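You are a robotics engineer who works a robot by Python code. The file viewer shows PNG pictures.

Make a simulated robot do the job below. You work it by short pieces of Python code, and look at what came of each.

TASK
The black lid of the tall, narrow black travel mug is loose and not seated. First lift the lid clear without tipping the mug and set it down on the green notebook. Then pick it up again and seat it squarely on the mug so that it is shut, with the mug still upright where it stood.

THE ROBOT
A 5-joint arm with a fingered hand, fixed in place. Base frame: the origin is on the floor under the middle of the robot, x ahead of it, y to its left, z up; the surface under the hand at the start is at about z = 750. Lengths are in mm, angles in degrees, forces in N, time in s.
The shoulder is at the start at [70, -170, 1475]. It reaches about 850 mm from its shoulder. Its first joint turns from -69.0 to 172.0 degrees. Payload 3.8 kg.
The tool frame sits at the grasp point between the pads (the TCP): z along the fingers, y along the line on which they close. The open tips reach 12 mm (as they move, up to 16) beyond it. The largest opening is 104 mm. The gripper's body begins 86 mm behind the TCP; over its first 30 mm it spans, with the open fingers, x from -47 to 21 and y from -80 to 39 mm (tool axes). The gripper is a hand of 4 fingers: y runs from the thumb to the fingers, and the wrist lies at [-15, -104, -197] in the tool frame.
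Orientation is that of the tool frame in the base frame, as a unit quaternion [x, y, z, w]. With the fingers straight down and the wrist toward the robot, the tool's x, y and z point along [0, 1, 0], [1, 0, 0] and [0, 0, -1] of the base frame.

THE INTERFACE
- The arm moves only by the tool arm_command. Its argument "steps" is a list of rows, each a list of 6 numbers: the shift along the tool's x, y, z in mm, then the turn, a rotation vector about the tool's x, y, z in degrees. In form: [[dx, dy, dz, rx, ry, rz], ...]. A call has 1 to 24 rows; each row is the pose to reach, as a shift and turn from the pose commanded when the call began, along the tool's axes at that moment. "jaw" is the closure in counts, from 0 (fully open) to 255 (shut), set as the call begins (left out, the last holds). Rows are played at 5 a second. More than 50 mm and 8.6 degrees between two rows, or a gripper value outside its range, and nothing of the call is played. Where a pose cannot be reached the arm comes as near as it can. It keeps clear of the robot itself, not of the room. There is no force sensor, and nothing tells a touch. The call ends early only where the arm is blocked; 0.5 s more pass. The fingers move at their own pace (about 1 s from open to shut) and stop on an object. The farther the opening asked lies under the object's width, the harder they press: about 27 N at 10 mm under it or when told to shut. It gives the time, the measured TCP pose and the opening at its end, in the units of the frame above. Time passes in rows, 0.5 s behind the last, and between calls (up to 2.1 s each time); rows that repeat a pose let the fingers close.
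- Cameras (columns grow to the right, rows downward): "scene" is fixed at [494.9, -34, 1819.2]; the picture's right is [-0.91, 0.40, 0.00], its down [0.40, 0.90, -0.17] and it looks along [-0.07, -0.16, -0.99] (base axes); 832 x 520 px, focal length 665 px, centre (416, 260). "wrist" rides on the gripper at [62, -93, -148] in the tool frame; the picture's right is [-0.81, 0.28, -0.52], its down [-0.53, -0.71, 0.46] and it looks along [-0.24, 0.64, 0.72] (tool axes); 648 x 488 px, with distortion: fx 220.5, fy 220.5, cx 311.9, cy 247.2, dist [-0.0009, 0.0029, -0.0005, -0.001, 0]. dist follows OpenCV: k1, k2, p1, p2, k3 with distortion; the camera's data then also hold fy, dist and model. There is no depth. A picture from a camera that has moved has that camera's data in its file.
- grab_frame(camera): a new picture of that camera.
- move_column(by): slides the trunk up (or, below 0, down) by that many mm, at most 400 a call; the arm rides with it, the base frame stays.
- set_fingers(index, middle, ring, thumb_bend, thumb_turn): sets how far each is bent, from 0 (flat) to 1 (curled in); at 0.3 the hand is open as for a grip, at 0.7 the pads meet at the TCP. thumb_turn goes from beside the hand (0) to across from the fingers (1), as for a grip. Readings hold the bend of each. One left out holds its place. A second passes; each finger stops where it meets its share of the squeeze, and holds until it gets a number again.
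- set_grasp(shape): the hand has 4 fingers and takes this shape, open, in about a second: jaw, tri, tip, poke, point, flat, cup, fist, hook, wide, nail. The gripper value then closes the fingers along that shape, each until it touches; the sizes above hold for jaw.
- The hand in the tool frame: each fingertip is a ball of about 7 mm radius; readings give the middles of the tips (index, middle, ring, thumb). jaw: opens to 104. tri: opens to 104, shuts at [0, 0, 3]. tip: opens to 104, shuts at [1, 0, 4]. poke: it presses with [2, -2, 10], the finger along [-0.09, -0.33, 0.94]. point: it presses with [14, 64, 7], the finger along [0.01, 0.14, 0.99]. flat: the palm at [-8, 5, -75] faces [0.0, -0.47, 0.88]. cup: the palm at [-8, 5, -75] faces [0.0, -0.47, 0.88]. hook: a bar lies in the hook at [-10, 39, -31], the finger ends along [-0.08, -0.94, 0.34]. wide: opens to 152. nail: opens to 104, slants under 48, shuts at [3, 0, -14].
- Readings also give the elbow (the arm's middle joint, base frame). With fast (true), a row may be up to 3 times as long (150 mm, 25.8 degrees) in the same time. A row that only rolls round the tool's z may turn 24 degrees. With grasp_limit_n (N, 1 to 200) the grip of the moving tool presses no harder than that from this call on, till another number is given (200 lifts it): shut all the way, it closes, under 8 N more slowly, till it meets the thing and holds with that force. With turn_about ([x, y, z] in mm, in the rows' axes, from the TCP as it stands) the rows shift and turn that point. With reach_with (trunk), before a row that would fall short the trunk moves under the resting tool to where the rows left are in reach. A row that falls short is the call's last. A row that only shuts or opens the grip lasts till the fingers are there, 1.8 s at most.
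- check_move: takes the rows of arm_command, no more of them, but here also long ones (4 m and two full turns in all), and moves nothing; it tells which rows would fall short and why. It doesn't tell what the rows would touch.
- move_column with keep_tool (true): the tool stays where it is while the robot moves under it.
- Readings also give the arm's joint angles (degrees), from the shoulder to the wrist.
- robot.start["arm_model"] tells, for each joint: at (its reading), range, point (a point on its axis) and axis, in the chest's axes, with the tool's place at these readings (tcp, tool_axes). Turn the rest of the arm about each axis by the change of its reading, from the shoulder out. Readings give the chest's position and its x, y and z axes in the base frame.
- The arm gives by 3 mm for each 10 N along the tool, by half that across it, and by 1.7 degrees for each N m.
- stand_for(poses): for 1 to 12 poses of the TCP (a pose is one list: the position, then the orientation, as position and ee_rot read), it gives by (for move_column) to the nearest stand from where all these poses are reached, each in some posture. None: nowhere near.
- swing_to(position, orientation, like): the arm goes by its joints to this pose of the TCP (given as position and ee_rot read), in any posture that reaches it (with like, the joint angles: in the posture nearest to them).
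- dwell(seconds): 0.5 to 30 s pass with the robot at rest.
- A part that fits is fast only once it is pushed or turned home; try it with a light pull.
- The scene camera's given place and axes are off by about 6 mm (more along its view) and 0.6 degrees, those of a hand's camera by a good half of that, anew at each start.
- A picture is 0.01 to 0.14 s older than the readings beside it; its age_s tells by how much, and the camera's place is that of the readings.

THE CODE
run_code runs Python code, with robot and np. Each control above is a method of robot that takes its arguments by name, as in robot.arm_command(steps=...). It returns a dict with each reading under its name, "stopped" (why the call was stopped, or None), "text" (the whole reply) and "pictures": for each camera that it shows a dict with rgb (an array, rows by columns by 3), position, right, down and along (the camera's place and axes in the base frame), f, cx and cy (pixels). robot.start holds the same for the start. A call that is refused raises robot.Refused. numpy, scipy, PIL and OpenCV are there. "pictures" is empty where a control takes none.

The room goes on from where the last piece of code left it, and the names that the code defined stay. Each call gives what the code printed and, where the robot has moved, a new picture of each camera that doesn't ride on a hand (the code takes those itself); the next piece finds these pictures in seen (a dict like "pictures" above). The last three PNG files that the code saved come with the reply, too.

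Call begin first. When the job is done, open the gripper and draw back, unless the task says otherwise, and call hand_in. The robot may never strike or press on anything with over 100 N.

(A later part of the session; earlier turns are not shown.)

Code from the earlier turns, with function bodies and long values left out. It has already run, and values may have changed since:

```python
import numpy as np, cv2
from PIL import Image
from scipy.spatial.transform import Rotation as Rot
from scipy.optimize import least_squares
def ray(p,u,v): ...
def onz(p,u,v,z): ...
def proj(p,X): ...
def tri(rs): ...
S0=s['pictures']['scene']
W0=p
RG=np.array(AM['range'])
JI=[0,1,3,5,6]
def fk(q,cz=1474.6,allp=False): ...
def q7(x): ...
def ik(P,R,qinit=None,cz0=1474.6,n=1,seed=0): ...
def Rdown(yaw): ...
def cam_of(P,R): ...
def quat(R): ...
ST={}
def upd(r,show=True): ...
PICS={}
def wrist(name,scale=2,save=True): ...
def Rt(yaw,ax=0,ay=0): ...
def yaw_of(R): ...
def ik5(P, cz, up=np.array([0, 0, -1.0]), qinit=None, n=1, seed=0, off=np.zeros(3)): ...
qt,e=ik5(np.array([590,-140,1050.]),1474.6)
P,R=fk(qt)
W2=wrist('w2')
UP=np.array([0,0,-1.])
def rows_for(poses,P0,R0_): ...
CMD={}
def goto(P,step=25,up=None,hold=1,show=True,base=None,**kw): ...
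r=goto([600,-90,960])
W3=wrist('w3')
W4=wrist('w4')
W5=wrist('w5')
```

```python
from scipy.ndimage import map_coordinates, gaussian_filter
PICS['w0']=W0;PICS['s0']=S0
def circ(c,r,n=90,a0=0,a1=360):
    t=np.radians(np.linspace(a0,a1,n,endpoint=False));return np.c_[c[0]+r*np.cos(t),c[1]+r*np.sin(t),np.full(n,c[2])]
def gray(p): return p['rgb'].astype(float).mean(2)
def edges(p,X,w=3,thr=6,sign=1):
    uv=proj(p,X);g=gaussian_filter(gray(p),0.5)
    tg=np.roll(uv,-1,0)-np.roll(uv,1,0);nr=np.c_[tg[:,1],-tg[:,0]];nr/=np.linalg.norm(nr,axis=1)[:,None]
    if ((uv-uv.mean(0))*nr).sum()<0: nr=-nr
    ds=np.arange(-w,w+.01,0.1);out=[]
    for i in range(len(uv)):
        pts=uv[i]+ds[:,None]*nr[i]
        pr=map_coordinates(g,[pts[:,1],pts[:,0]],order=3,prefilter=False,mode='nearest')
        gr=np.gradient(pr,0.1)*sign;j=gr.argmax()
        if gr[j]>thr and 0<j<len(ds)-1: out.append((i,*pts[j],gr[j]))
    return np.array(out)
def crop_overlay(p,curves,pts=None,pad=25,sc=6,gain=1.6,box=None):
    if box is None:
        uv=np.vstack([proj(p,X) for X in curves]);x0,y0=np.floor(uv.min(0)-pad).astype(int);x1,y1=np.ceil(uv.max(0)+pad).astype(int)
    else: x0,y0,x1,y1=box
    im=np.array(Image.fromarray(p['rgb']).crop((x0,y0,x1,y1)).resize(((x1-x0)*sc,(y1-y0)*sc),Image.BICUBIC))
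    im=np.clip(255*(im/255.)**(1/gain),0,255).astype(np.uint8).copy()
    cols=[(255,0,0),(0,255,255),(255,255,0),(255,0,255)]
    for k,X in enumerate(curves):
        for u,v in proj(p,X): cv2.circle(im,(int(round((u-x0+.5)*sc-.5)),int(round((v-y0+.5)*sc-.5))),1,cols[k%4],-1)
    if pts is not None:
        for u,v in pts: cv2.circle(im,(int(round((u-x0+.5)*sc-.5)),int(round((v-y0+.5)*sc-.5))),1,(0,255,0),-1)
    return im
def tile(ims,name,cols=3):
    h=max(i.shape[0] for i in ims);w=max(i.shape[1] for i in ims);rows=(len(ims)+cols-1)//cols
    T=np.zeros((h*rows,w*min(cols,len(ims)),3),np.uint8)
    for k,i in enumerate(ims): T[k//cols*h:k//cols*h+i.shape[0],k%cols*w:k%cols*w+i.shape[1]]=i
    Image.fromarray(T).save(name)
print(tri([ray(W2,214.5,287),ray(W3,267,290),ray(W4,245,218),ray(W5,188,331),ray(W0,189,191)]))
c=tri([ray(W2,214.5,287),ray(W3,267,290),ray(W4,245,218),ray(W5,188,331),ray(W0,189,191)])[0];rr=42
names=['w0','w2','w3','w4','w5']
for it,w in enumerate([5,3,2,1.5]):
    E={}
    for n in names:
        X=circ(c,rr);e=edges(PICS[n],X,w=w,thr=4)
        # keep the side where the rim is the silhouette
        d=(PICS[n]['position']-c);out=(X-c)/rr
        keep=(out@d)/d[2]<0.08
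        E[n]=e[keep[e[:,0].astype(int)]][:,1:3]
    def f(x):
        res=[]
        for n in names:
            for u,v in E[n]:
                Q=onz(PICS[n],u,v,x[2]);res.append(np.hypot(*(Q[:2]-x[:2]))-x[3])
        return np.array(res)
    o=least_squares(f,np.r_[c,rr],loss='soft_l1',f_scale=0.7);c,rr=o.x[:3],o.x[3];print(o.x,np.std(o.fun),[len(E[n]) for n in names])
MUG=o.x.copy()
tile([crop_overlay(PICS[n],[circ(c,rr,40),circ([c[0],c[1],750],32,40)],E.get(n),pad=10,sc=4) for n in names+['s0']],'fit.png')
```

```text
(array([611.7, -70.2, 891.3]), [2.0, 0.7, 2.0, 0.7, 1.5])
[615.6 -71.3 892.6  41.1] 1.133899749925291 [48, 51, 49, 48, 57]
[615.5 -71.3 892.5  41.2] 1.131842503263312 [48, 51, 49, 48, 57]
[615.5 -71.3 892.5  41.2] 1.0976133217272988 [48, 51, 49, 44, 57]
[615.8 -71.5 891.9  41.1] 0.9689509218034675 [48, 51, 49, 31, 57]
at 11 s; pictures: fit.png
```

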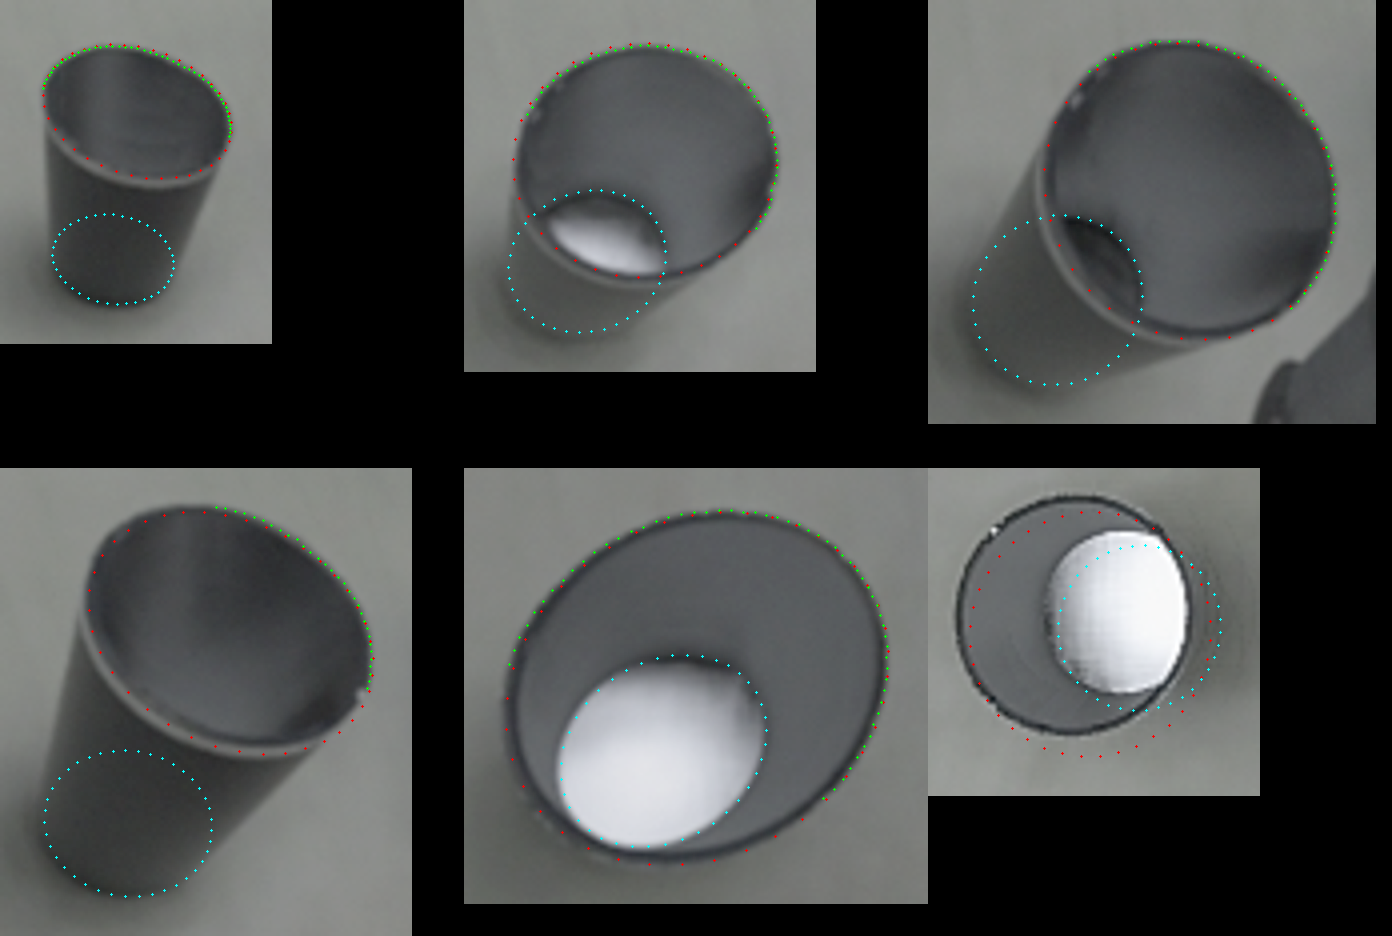

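```python
goto([480,-260,980],step=30)
goto([330,-300,900],step=30,hold=3);W6=wrist('w6')
goto([300,-330,810],step=25,hold=3);W7=wrist('w7')
```

```text
t 12.8 P [482.9, -261.5, 980.9] rot [0.813, 0.583, 0.001, 0.002] open 103.5 q [-0.8, 13.8, 0.0, 103.8, 0.0, -68.0, 23.3] cz 1474.3 stopped None
t 14.6 P [328.7, -299.2, 901.4] rot [0.81, 0.586, -0.001, 0.001] open 103.5 q [-27.2, 22.8, 0.0, 106.7, 0.0, -46.0, 34.9] cz 1474.3 stopped None
t 16.1 P [299.6, -332.7, 812.0] rot [0.808, 0.589, -0.001, 0.001] open 103.5 q [-24.9, 21.3, 0.0, 84.4, 0.0, -25.5, 32.8] cz 1475.4 stopped None
at 16 s; pictures: scene, w6.png, w7.png
```

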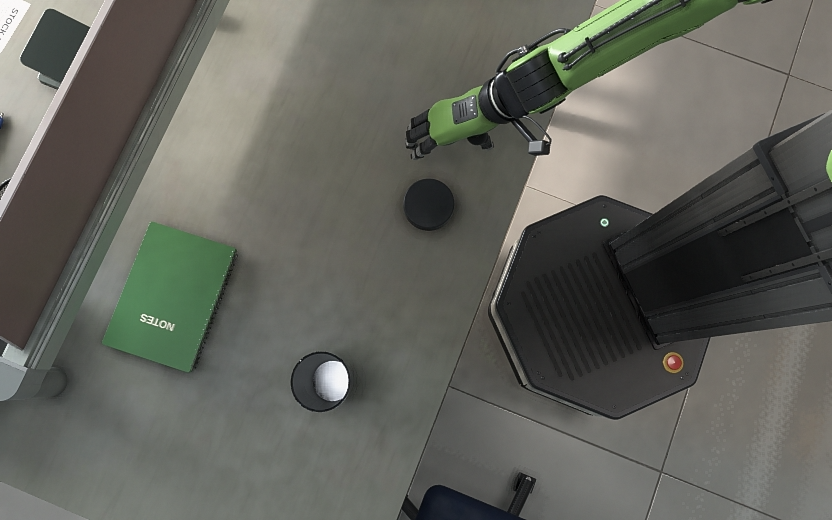

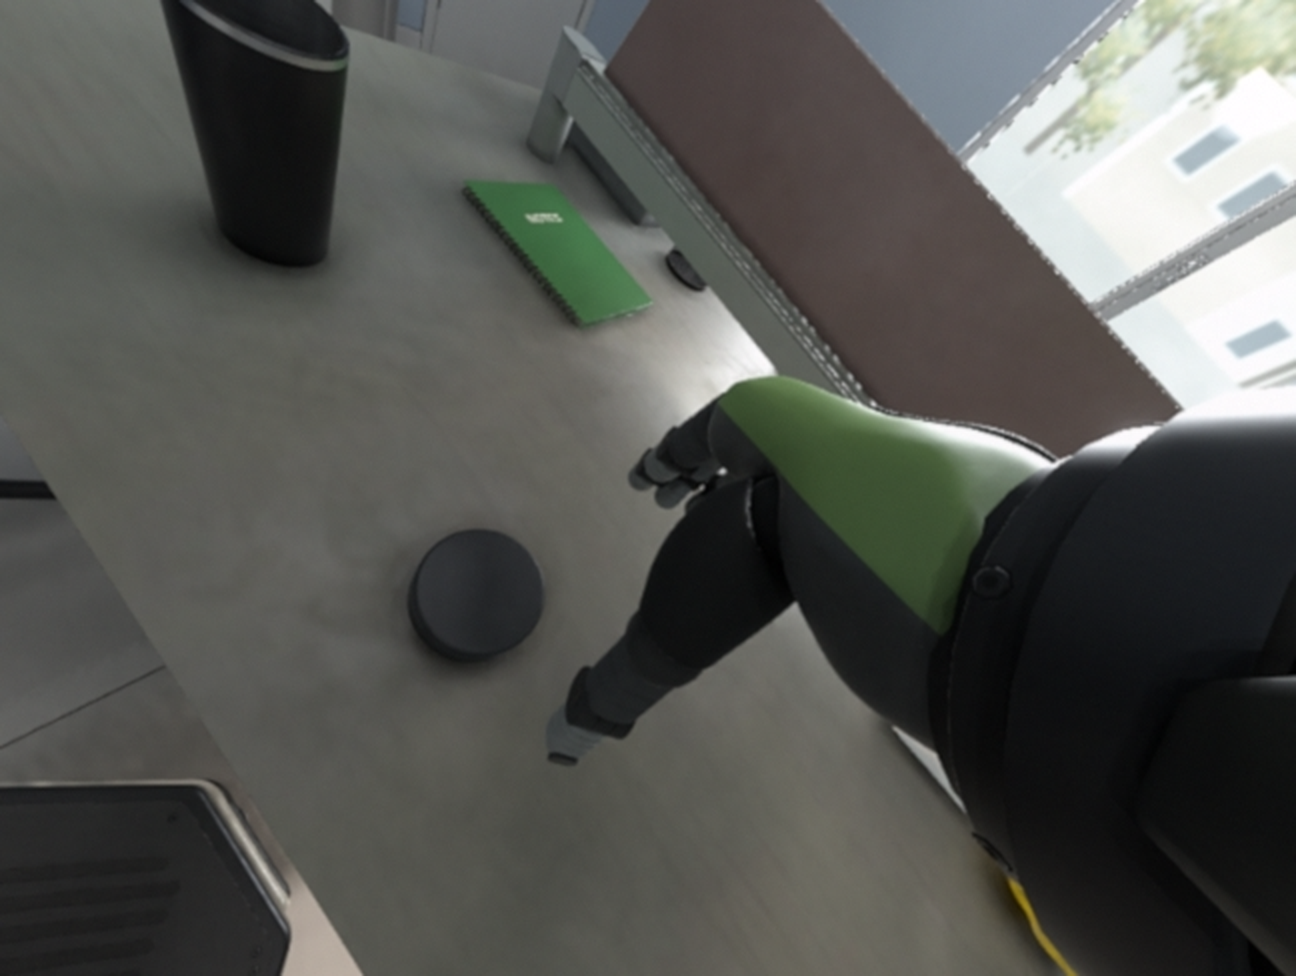

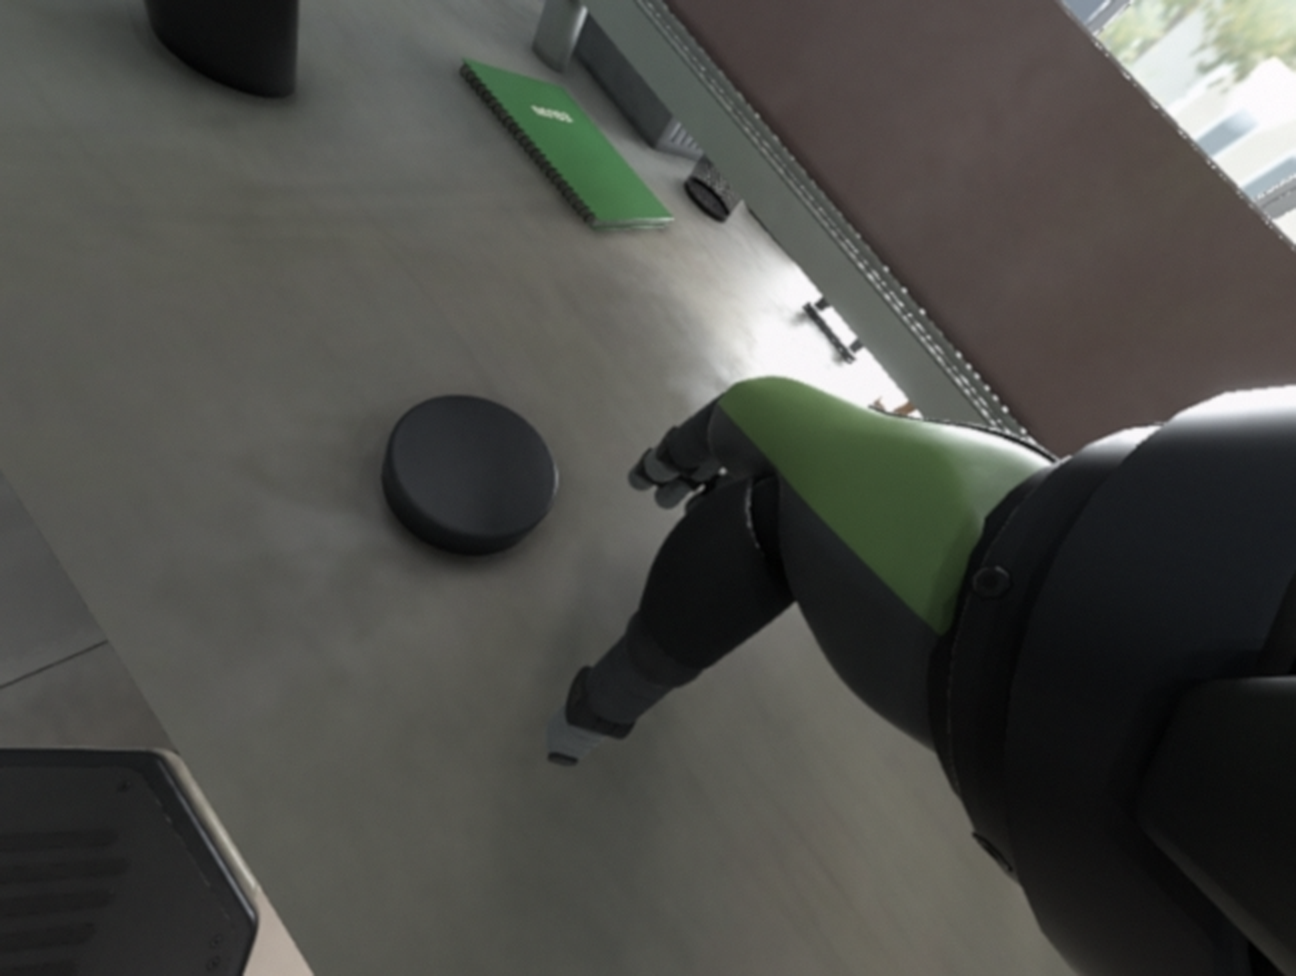

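```python
goto([230,-400,790],step=25,hold=3);W8=wrist('w8',save=False)
goto([330,-380,830],step=25,hold=1)
goto([400,-330,840],step=25,hold=3);W9=wrist('w9',save=False)
def fitrim(names,c,rr,ws=(6,3,2,2),lim=0.0,thr=4,fixr=None,fixz=None):
    c=np.array(c,float)
    for w in ws:
        E={}
        for n in names:
            X=circ(c,rr);e=edges(PICS[n],X,w=w,thr=thr)
            d=(PICS[n]['position']-c);out=(X-c)/rr
            keep=(out@d)/d[2]<lim
            E[n]=e[keep[e[:,0].astype(int)]][:,1:3]
        RY={n:np.array([ray(PICS[n],u,v)[1] for u,v in E[n]]) for n in names}
        def f(x):
            res=[]
            for n in names:
                o=PICS[n]['position'];Q=o+RY[n]*((x[2]-o[2])/RY[n][:,2])[:,None]
                res.append(np.hypot(*(Q[:,:2]-x[:2]).T)-x[3])
            if fixr: res.append([(x[3]-fixr)*50])
            if fixz: res.append([(x[2]-fixz)*50])
            return np.concatenate(res)
        o=least_squares(f,np.r_[c,rr],loss='soft_l1',f_scale=0.7);c,rr=o.x[:3],o.x[3]
    print(o.x,round(np.std(o.fun),2),[len(E[n]) for n in names])
    return o.x,E
names=['w0','w6','w7','w8','w9']
c=tri([ray(W0,197.5,372.5),ray(W6,239,296),ray(W7,236,233.5)]);print(c)
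LID,E=fitrim(names,c[0],41)
tile([crop_overlay(PICS[n],[circ(LID,LID[3],40),circ([LID[0],LID[1],750],LID[3],40)],None,pad=10,sc=5,gain=2) for n in names+['s0']],'fit.png')
tile([crop_overlay(PICS[n],[],box=tuple((proj(PICS[n],LID[:3])[0].astype(int)+[[-55,-45],[55,55]]).ravel()),sc=7,gain=2.2) for n in ['w7','w8']],'zoom.png')
```

```text
t 17.8 P [228.7, -401.1, 792.8] rot [0.822, 0.569, 0.0, 0.0] open 103.5 q [-30.9, 28.3, 0.0, 75.2, 0.0, -11.8, 42.5] cz 1475.4 stopped None
t 19.2 P [328.9, -380.3, 832.6] rot [0.852, 0.523, -0.001, 0.0] open 103.5 q [-21.0, 26.3, 0.0, 83.7, 0.0, -31.7, 43.3] cz 1473.9 stopped None
t 20.7 P [399.7, -329.8, 839.4] rot [0.833, 0.554, -0.002, 0.0] open 103.5 q [-10.8, 19.0, 0.0, 81.7, 0.0, -37.8, 31.9] cz 1474.9 stopped None
(array([ 357.7, -271. ,  769.3]), [2.5, 1.5, 1.2])
[ 360.9 -272.1  770.    41.4] 1.18 [45, 45, 45, 45, 42]
at 21 s; pictures: scene, fit.png, zoom.png
```

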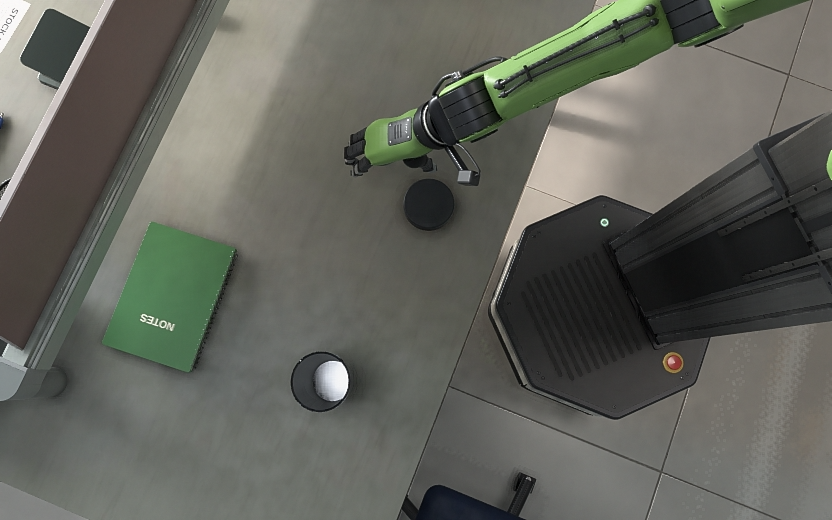

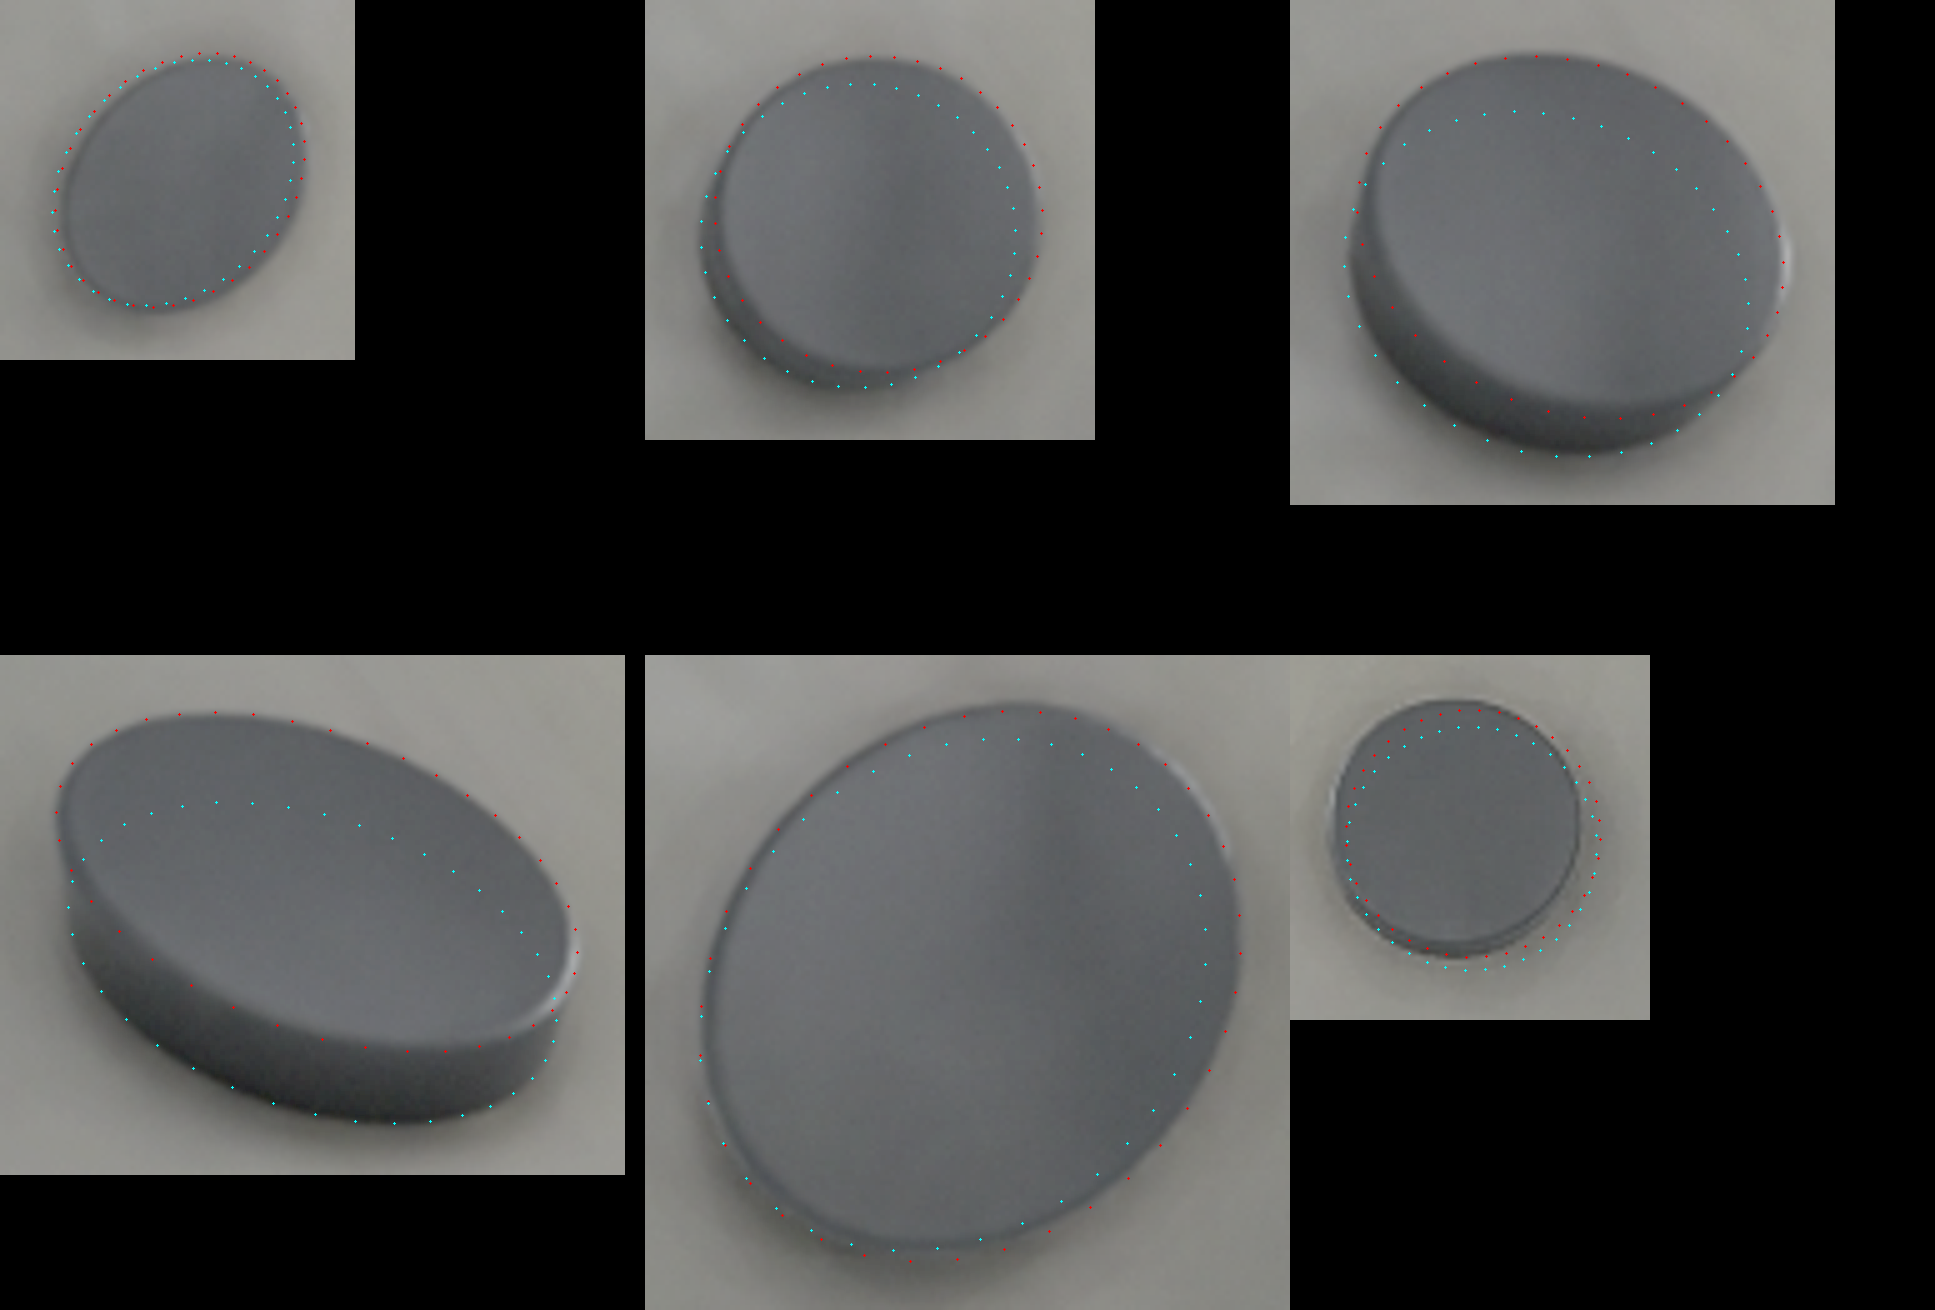

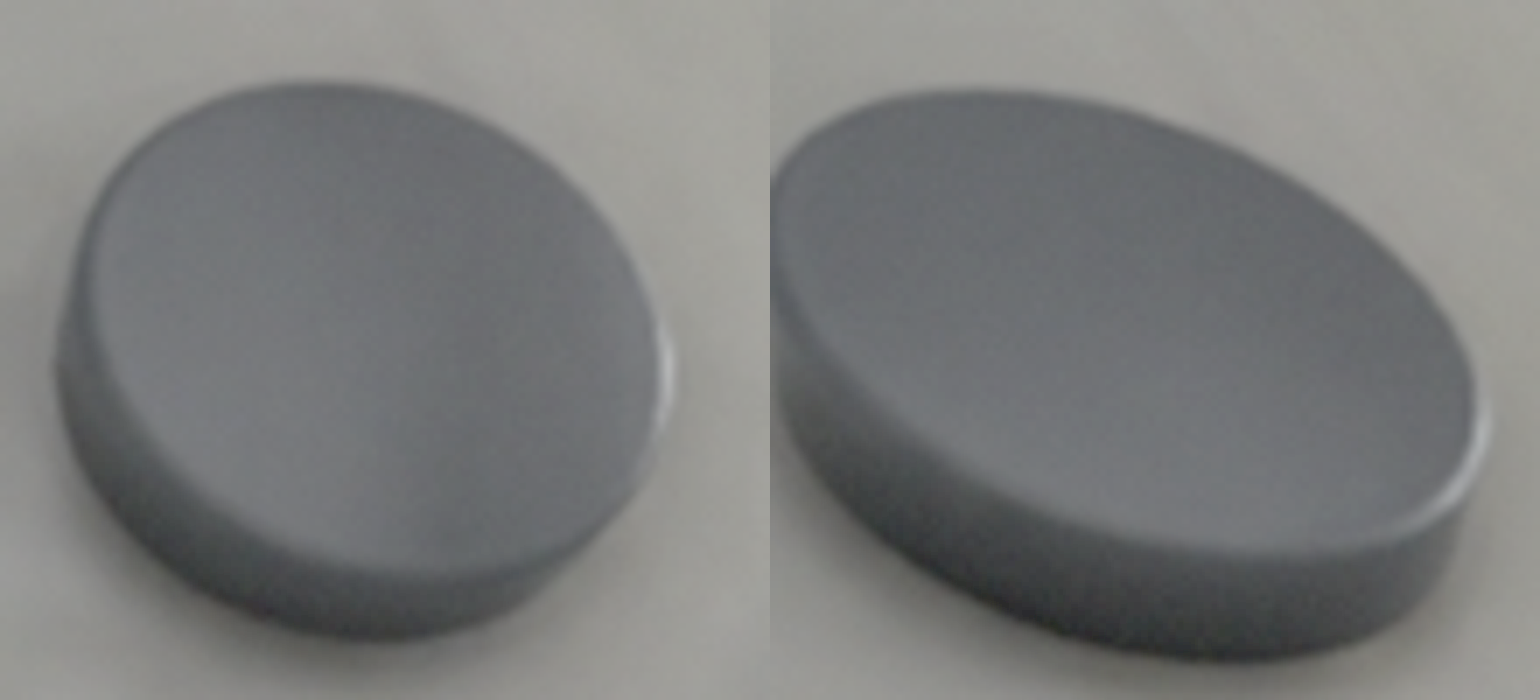

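```python
ims=[crop_overlay(W6,[],box=(70,0,190,145),sc=7,gain=2.2),crop_overlay(W4,[],box=(190,175,295,295),sc=8,gain=2.0)]
tile(ims,'zoom.png')
Image.fromarray(W8['rgb']).resize((1296,976),Image.LANCZOS).save('w8.png')
Image.fromarray(W9['rgb']).resize((1296,976),Image.LANCZOS).save('w9.png')
```

```text
at 21 s; pictures: zoom.png, w8.png, w9.png
```

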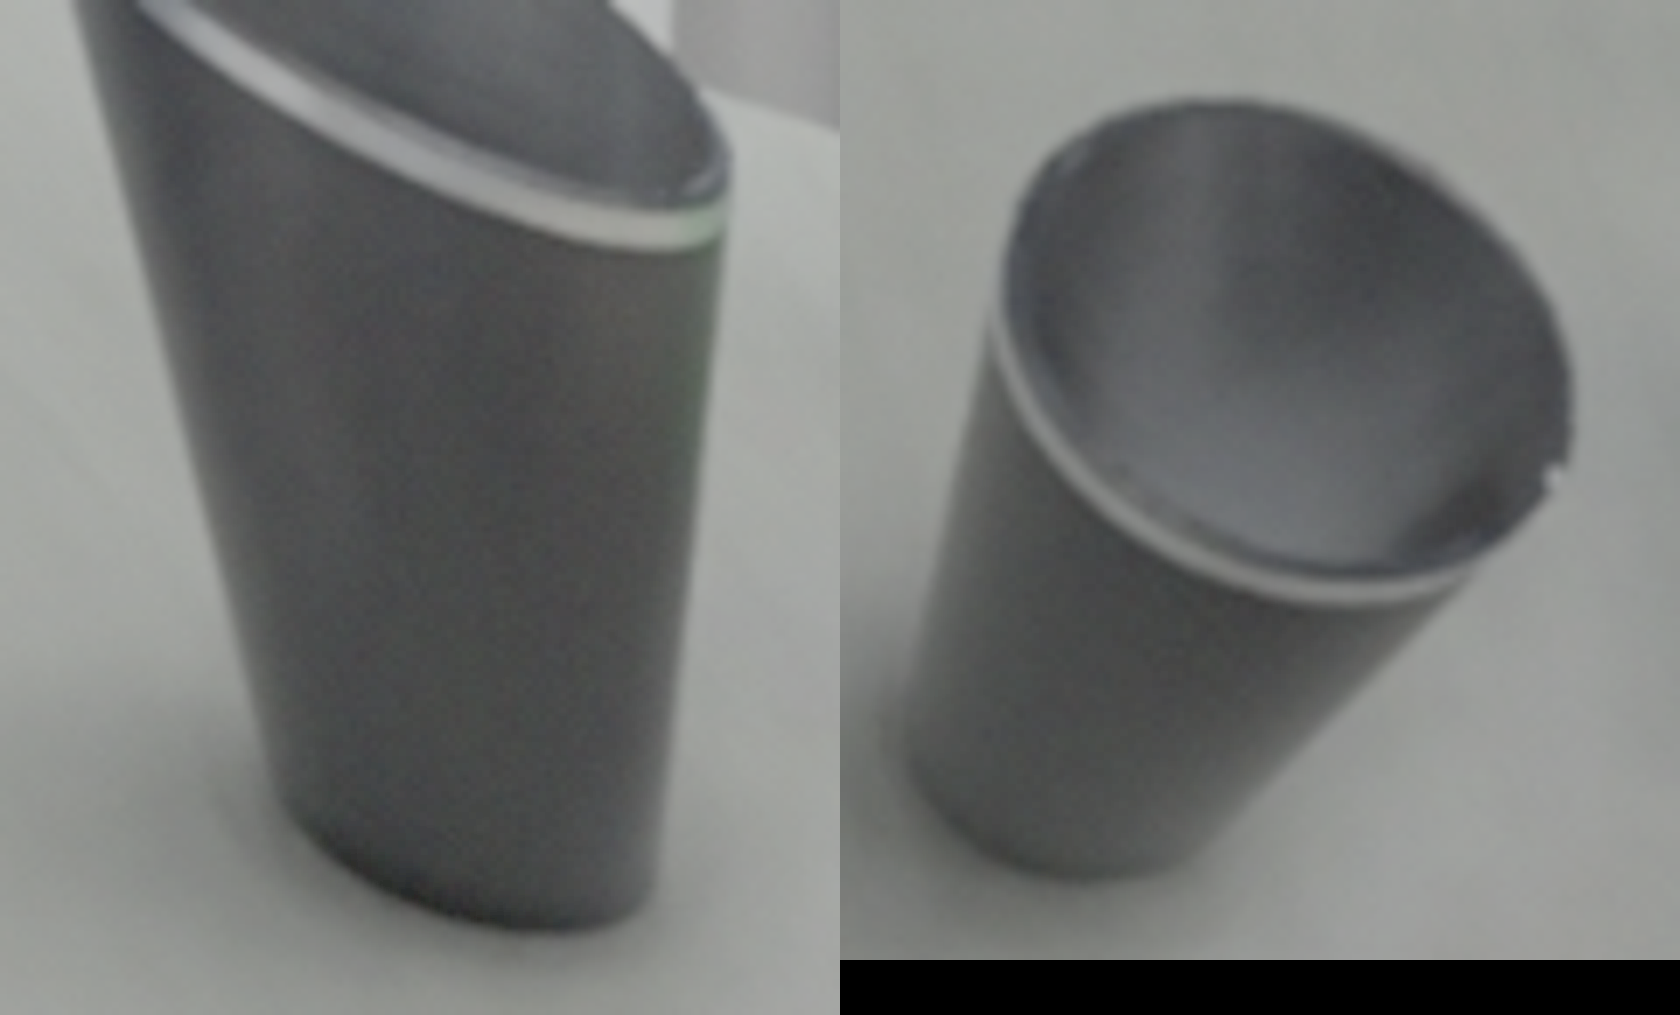

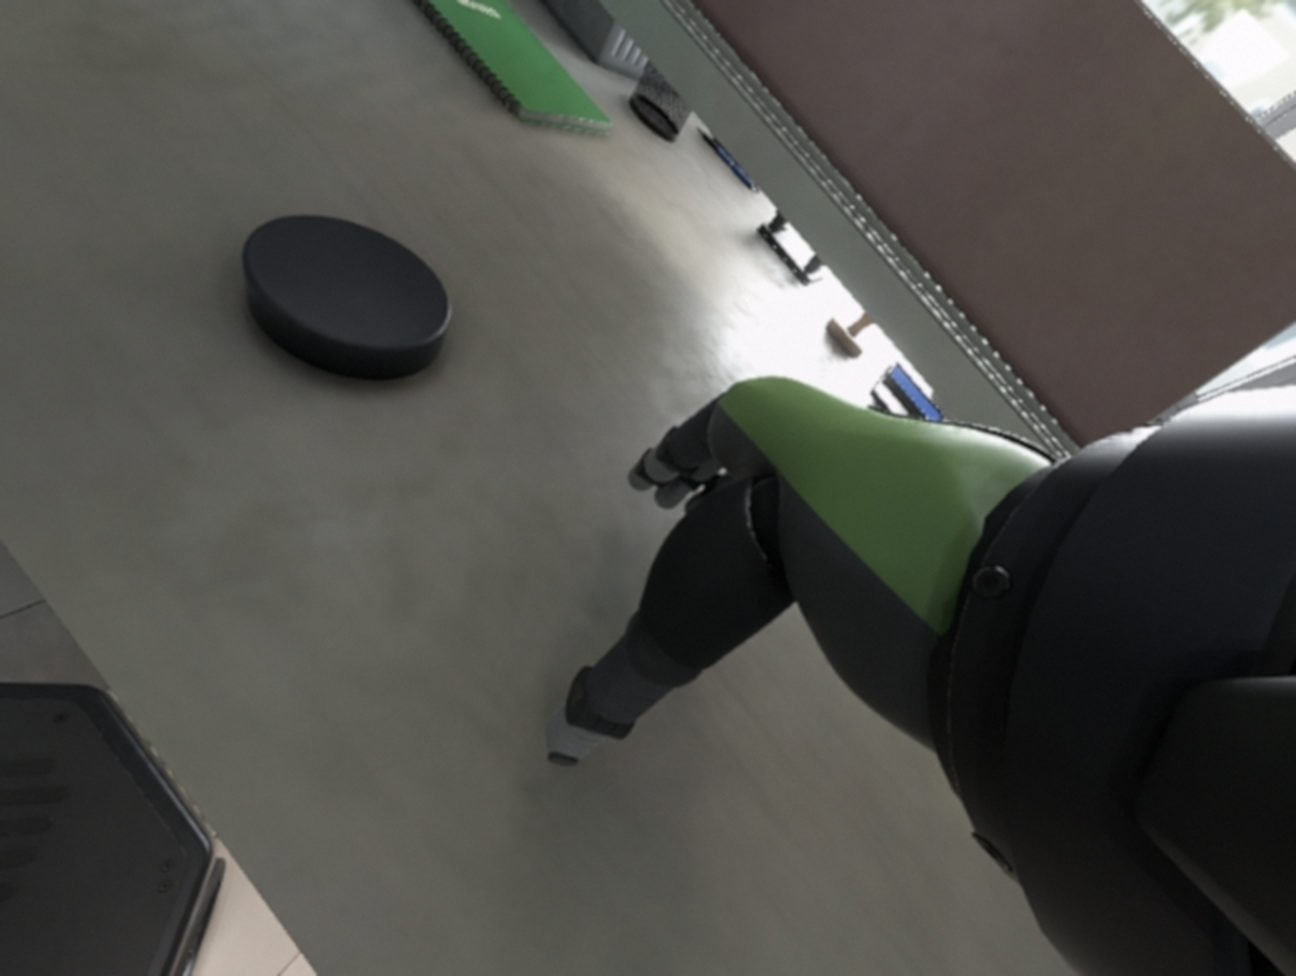

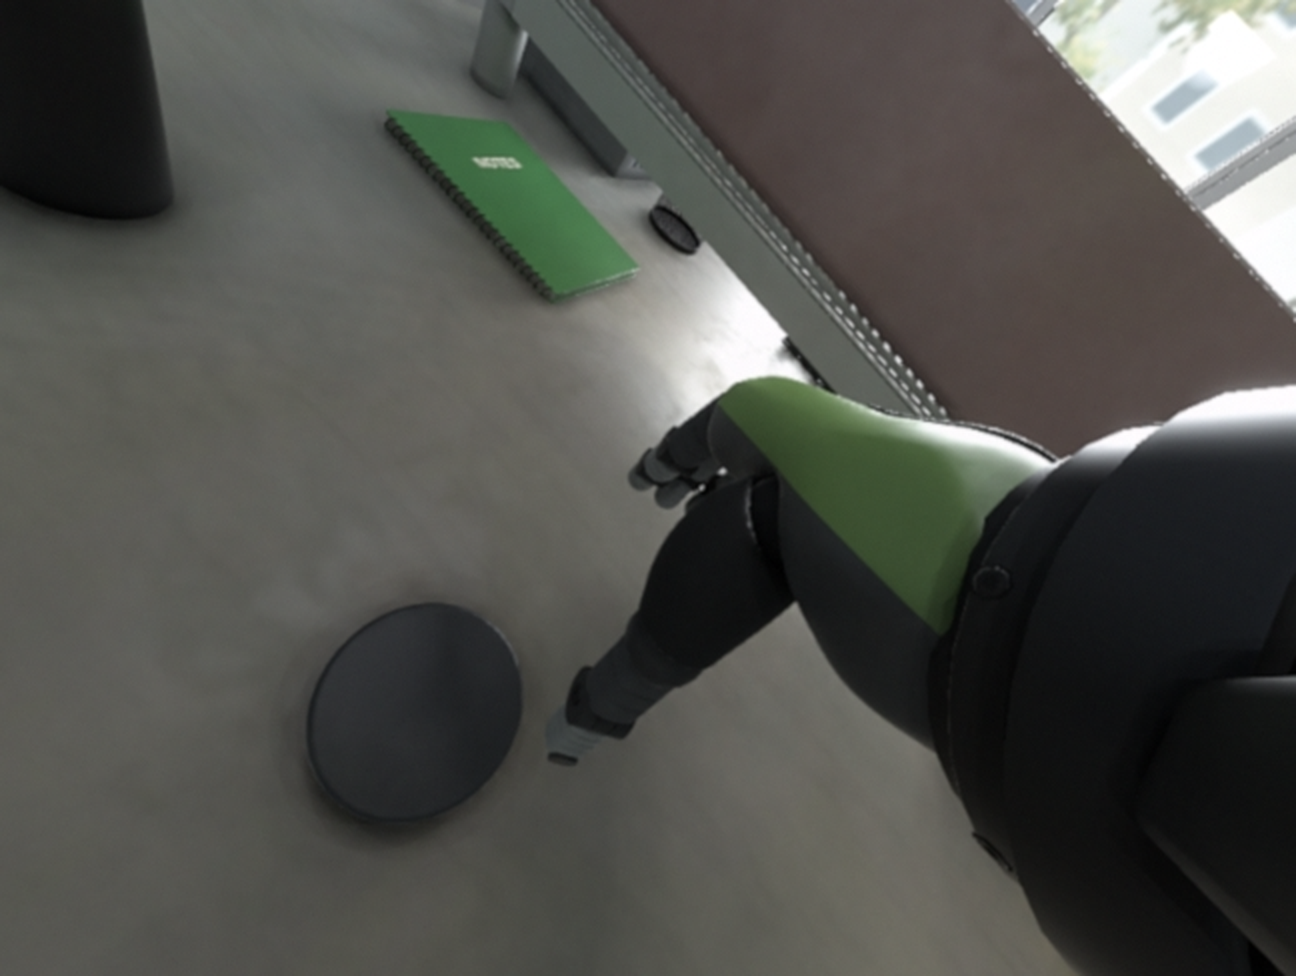

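```python
def upv(pitch): # base z in tool frame when the fingers are pitched forward/up
    a=np.radians(pitch);return np.array([0,np.sin(a),-np.cos(a)])
for cz in (1400,1350,1300):
    for P in ([380,-370,835],[400,-380,835]):
        q,e=ik5(np.array(P,float),cz,up=upv(55),qinit=[-10,15,0,50,0,40,20])
        P_,R_,pts=fk(q,cz,True);c=cam_of(P_,R_)
        print(cz,q[JI],round(e,2),'cam',c['position'],'wrist',pts[3],'elb',pts[2],'lid px',proj(c,[361,-272,760]),'thumb',P_+R_@[0,-68,5])
```

```text
1400 [-13.3  25.8  45.9  61.   25.1] 0.0 cam [ 199.  -330.6  843.7] wrist [ 162.2 -413.1  862.5] elb [  29.3 -317.8 1095.9] lid px [[127.7 316. ]] thumb [ 345.4 -374.4  776.4]
1400 [-9.9 25.8 42.9 60.3 25.4] 0.0 cam [ 220.1 -335.6  843.7] wrist [ 181.  -416.9  862.5] elb [  47.6 -317.6 1093.9] lid px [[ 83.7 319.7]] thumb [ 365.3 -383.5  776.4]
1350 [-21.   32.6  62.   54.7  30.2] 0.0 cam [ 195.6 -352.2  843.7] wrist [ 168.7 -438.3  862.5] elb [  -4.  -352.6 1072.4] lid px [[136.7 310.2]] thumb [ 346.1 -378.5  776.4]
1350 [-17.9  32.4  59.9  53.3  30.7] 0.0 cam [ 216.3 -356.2  843.7] wrist [ 186.6 -441.5  862.5] elb [  10.9 -351.6 1068.1] lid px [[ 95.1 310.2]] thumb [ 365.9 -387.4  776.4]
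1300 [-25.9  40.7  71.9  53.2  35.9] 0.0 cam [ 194.9 -378.   843.7] wrist [ 180.3 -467.   862.5] elb [ -15.1 -391.1 1055.6] lid px [[148.  305.6]] thumb [ 347.6 -383.1  776.4]
1300 [-22.9  40.2  70.2  51.2  36.5] 0.0 cam [ 214.7 -380.4  843.7] wrist [ 196.5 -468.8  862.5] elb [  -3.  -388.8 1049.7] lid px [[109.  302.3]] thumb [ 367.1 -391.8  776.4]
at 21 s; pictures: none, as the robot has not moved
```

```python
def goto2(P,up1,step=25,astep=5,hold=2,show=True,**kw):
    P=np.array(P,float);P0,R0_=(CMD['P'],CMD['R']) if CMD else (ST['P'],ST['R'])
    up0=R0_.T@[0,0,1];ang=np.degrees(np.arccos(np.clip(up0@up1,-1,1)))
    n=max(1,int(np.ceil(np.linalg.norm(P-P0)/step)),int(np.ceil(ang/astep)));assert n+hold<=24,n
    q=ST['q'];poses=[]
    for k in range(1,n+1):
        Pk=P0+(P-P0)*k/n;u=up0+(up1-up0)*k/n;u/=np.linalg.norm(u)
        q,e=ik5(Pk,ST['cz'],up=u,qinit=q);assert e<0.5,(Pk,e)
        poses.append((Pk,fk(q,ST['cz'])[1]))
    poses+=[poses[-1]]*hold
    r=upd(robot.arm_command(steps=rows_for(poses,P0,R0_),**kw),show)
    CMD['P'],CMD['R']=poses[-1]
    if r['stopped']: print(r['text']);CMD.clear()
    return r
def column(by):
    r=upd(robot.move_column(by=by));CMD.clear();return r
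goto([390,-380,980])
column(-90)
goto2([390,-385,880],upv(55))
Wa=wrist('wa')
```

```text
t 22.3 P [390.5, -383.0, 980.7] rot [0.925, 0.38, 0.001, 0.002] open 103.5 q [-15.3, 33.4, 0.0, 110.3, 0.0, -71.9, 61.2] cz 1474.9 stopped None
t 23.9 P [392.0, -382.9, 890.3] rot [0.925, 0.38, 0.001, 0.003] open 103.5 q [-15.2, 33.3, 0.0, 109.9, 0.0, -71.6, 60.9] cz 1385.8 stopped None
Traceback (most recent call last):
  File "code15", line 20, in <module>
    goto2([390,-385,880],upv(55))
    ~~~~~^^^^^^^^^^^^^^^^^^^^^^^^
  File "code15", line 12, in goto2
    r=upd(robot.arm_command(steps=rows_for(poses,P0,R0_),**kw),show)
          ~~~~~~~~~~~~~~~~~^^^^^^^^^^^^^^^^^^^^^^^^^^^^^^^^^^^
Refused: row 1 steps farther than a row can; nothing moved
at 24 s; pictures: scene
```

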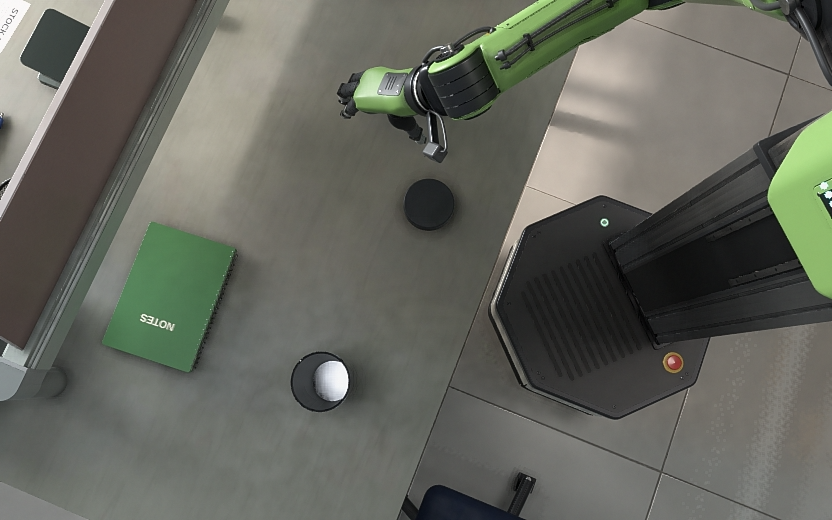

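```python
goto2([390,-385,885],upv(20),astep=1.8)
goto2([385,-380,880],upv(55),astep=3)
goto2([380,-372,835],upv(55),step=12,hold=3)
Wa=wrist('wa')
u=proj(Wa,[361,-272,760])[0].astype(int)
tile([crop_overlay(Wa,[],box=(u[0]-100,u[1]-80,u[0]+90,u[1]+80),sc=7,gain=2.2)],'zoom.png')
```

```text
t 26.5 P [387.7, -384.1, 886.5] rot [0.709, 0.684, 0.119, 0.124] open 103.5 q [-31.6, 45.9, 0.0, 101.5, 0.0, -14.0, 46.9] cz 1385.8 stopped None
t 30.0 P [383.8, -379.4, 880.1] rot [0.541, 0.704, 0.364, 0.281] open 103.5 q [-21.0, 34.6, 0.0, 62.7, 0.0, 54.2, 31.9] cz 1385.8 stopped None
t 31.5 P [377.4, -371.7, 833.8] rot [0.575, 0.676, 0.351, 0.298] open 103.5 q [-16.0, 27.9, 0.0, 51.1, 0.0, 58.9, 26.7] cz 1385.8 stopped None
at 32 s; pictures: scene, wa.png, zoom.png
```

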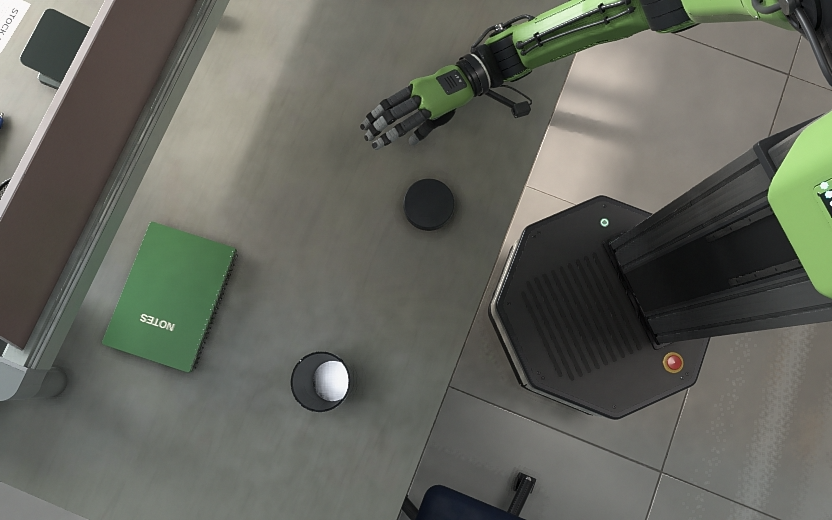

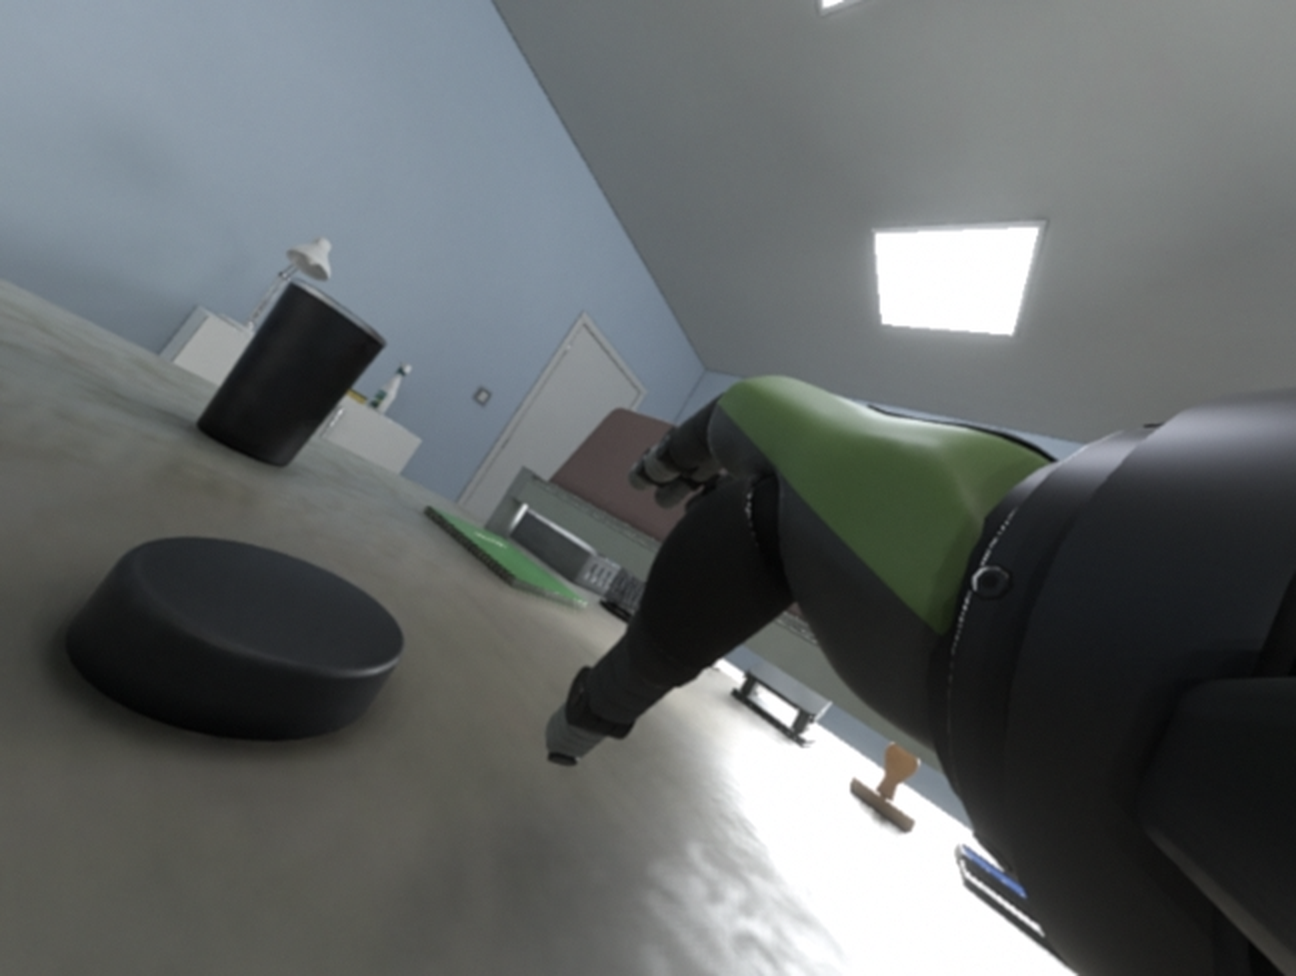

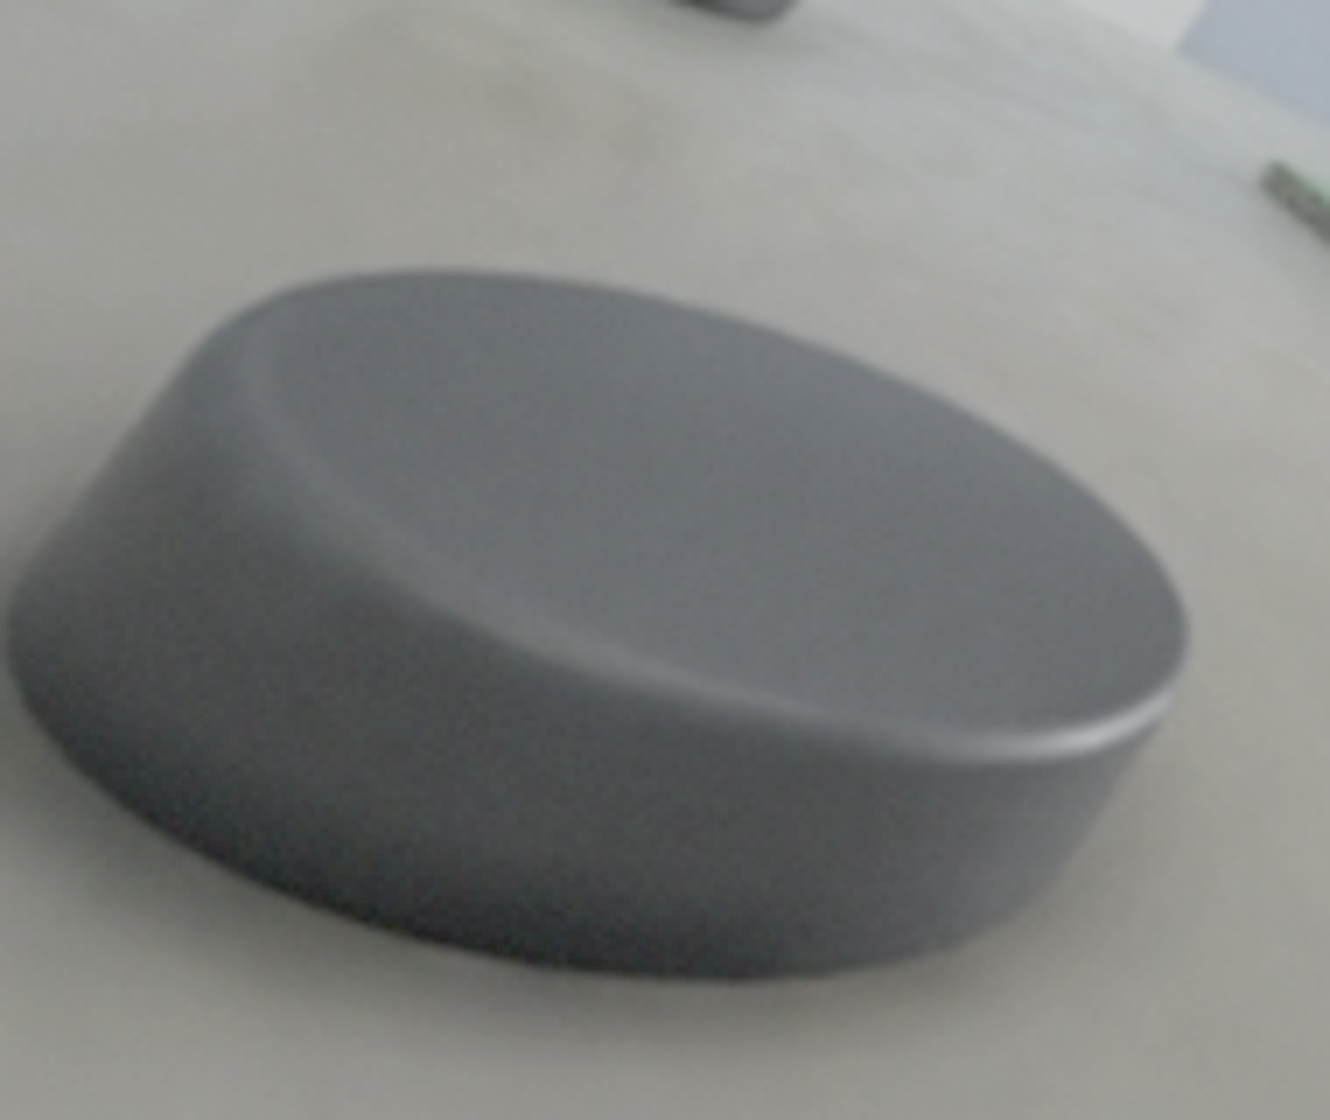

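```python
for P in ([420,-340,900],[520,-260,920],[600,-200,900],[620,-200,930]):
    q,e=ik5(np.array(P,float),ST['cz'],up=upv(55),qinit=ST['q'])
    P_,R_,pts=fk(q,ST['cz'],True);c=cam_of(P_,R_)
    print(q[JI],round(e,2),'cam',c['position'],'wrist',pts[3],'elb',pts[2],'mug px',proj(c,MUG[:3]),'thumb',P_+R_@[0,-68,5],'idx',P_+R_@[24,68,5])
```

```text
[-21.1  32.2  73.9  42.9  29.8] 0.0 cam [ 235.6 -321.8  908.7] wrist [ 208.6 -407.9  927.5] elb [  -5.1 -350.7 1107.2] mug px [[166.1 198.6]] thumb [ 386.1 -348.4  841.4] idx [ 456.1 -306.3  952.8]
[-10.7  17.2  82.4  20.9  16.9] 0.0 cam [ 341.6 -210.   928.7] wrist [ 300.  -290.1  947.5] elb [  39.6 -270.2 1061.7] mug px [[134.1 207.4]] thumb [ 485.2 -262.4  861.4] idx [ 561.4 -233.1  972.8]
[ 3.6  5.3 66.7 21.7  5.3] 0.0 cam [ 425.6 -137.5  908.7] wrist [ 378.4 -214.5  927.5] elb [ 121.6 -201.4 1050.4] mug px [[159.3 209.3]] thumb [ 565.1 -199.9  841.4] idx [ 643.2 -176.1  952.8]
[ 5.   5.5 71.5 15.4  5.5] 0.0 cam [ 445.7 -137.1  938.7] wrist [ 398.4 -213.9  957.5] elb [ 129.7 -202.5 1051.8] mug px [[118.7 244. ]] thumb [ 585.1 -199.8  871.4] idx [ 663.2 -176.2  982.8]
at 32 s; pictures: none, as the robot has not moved
```

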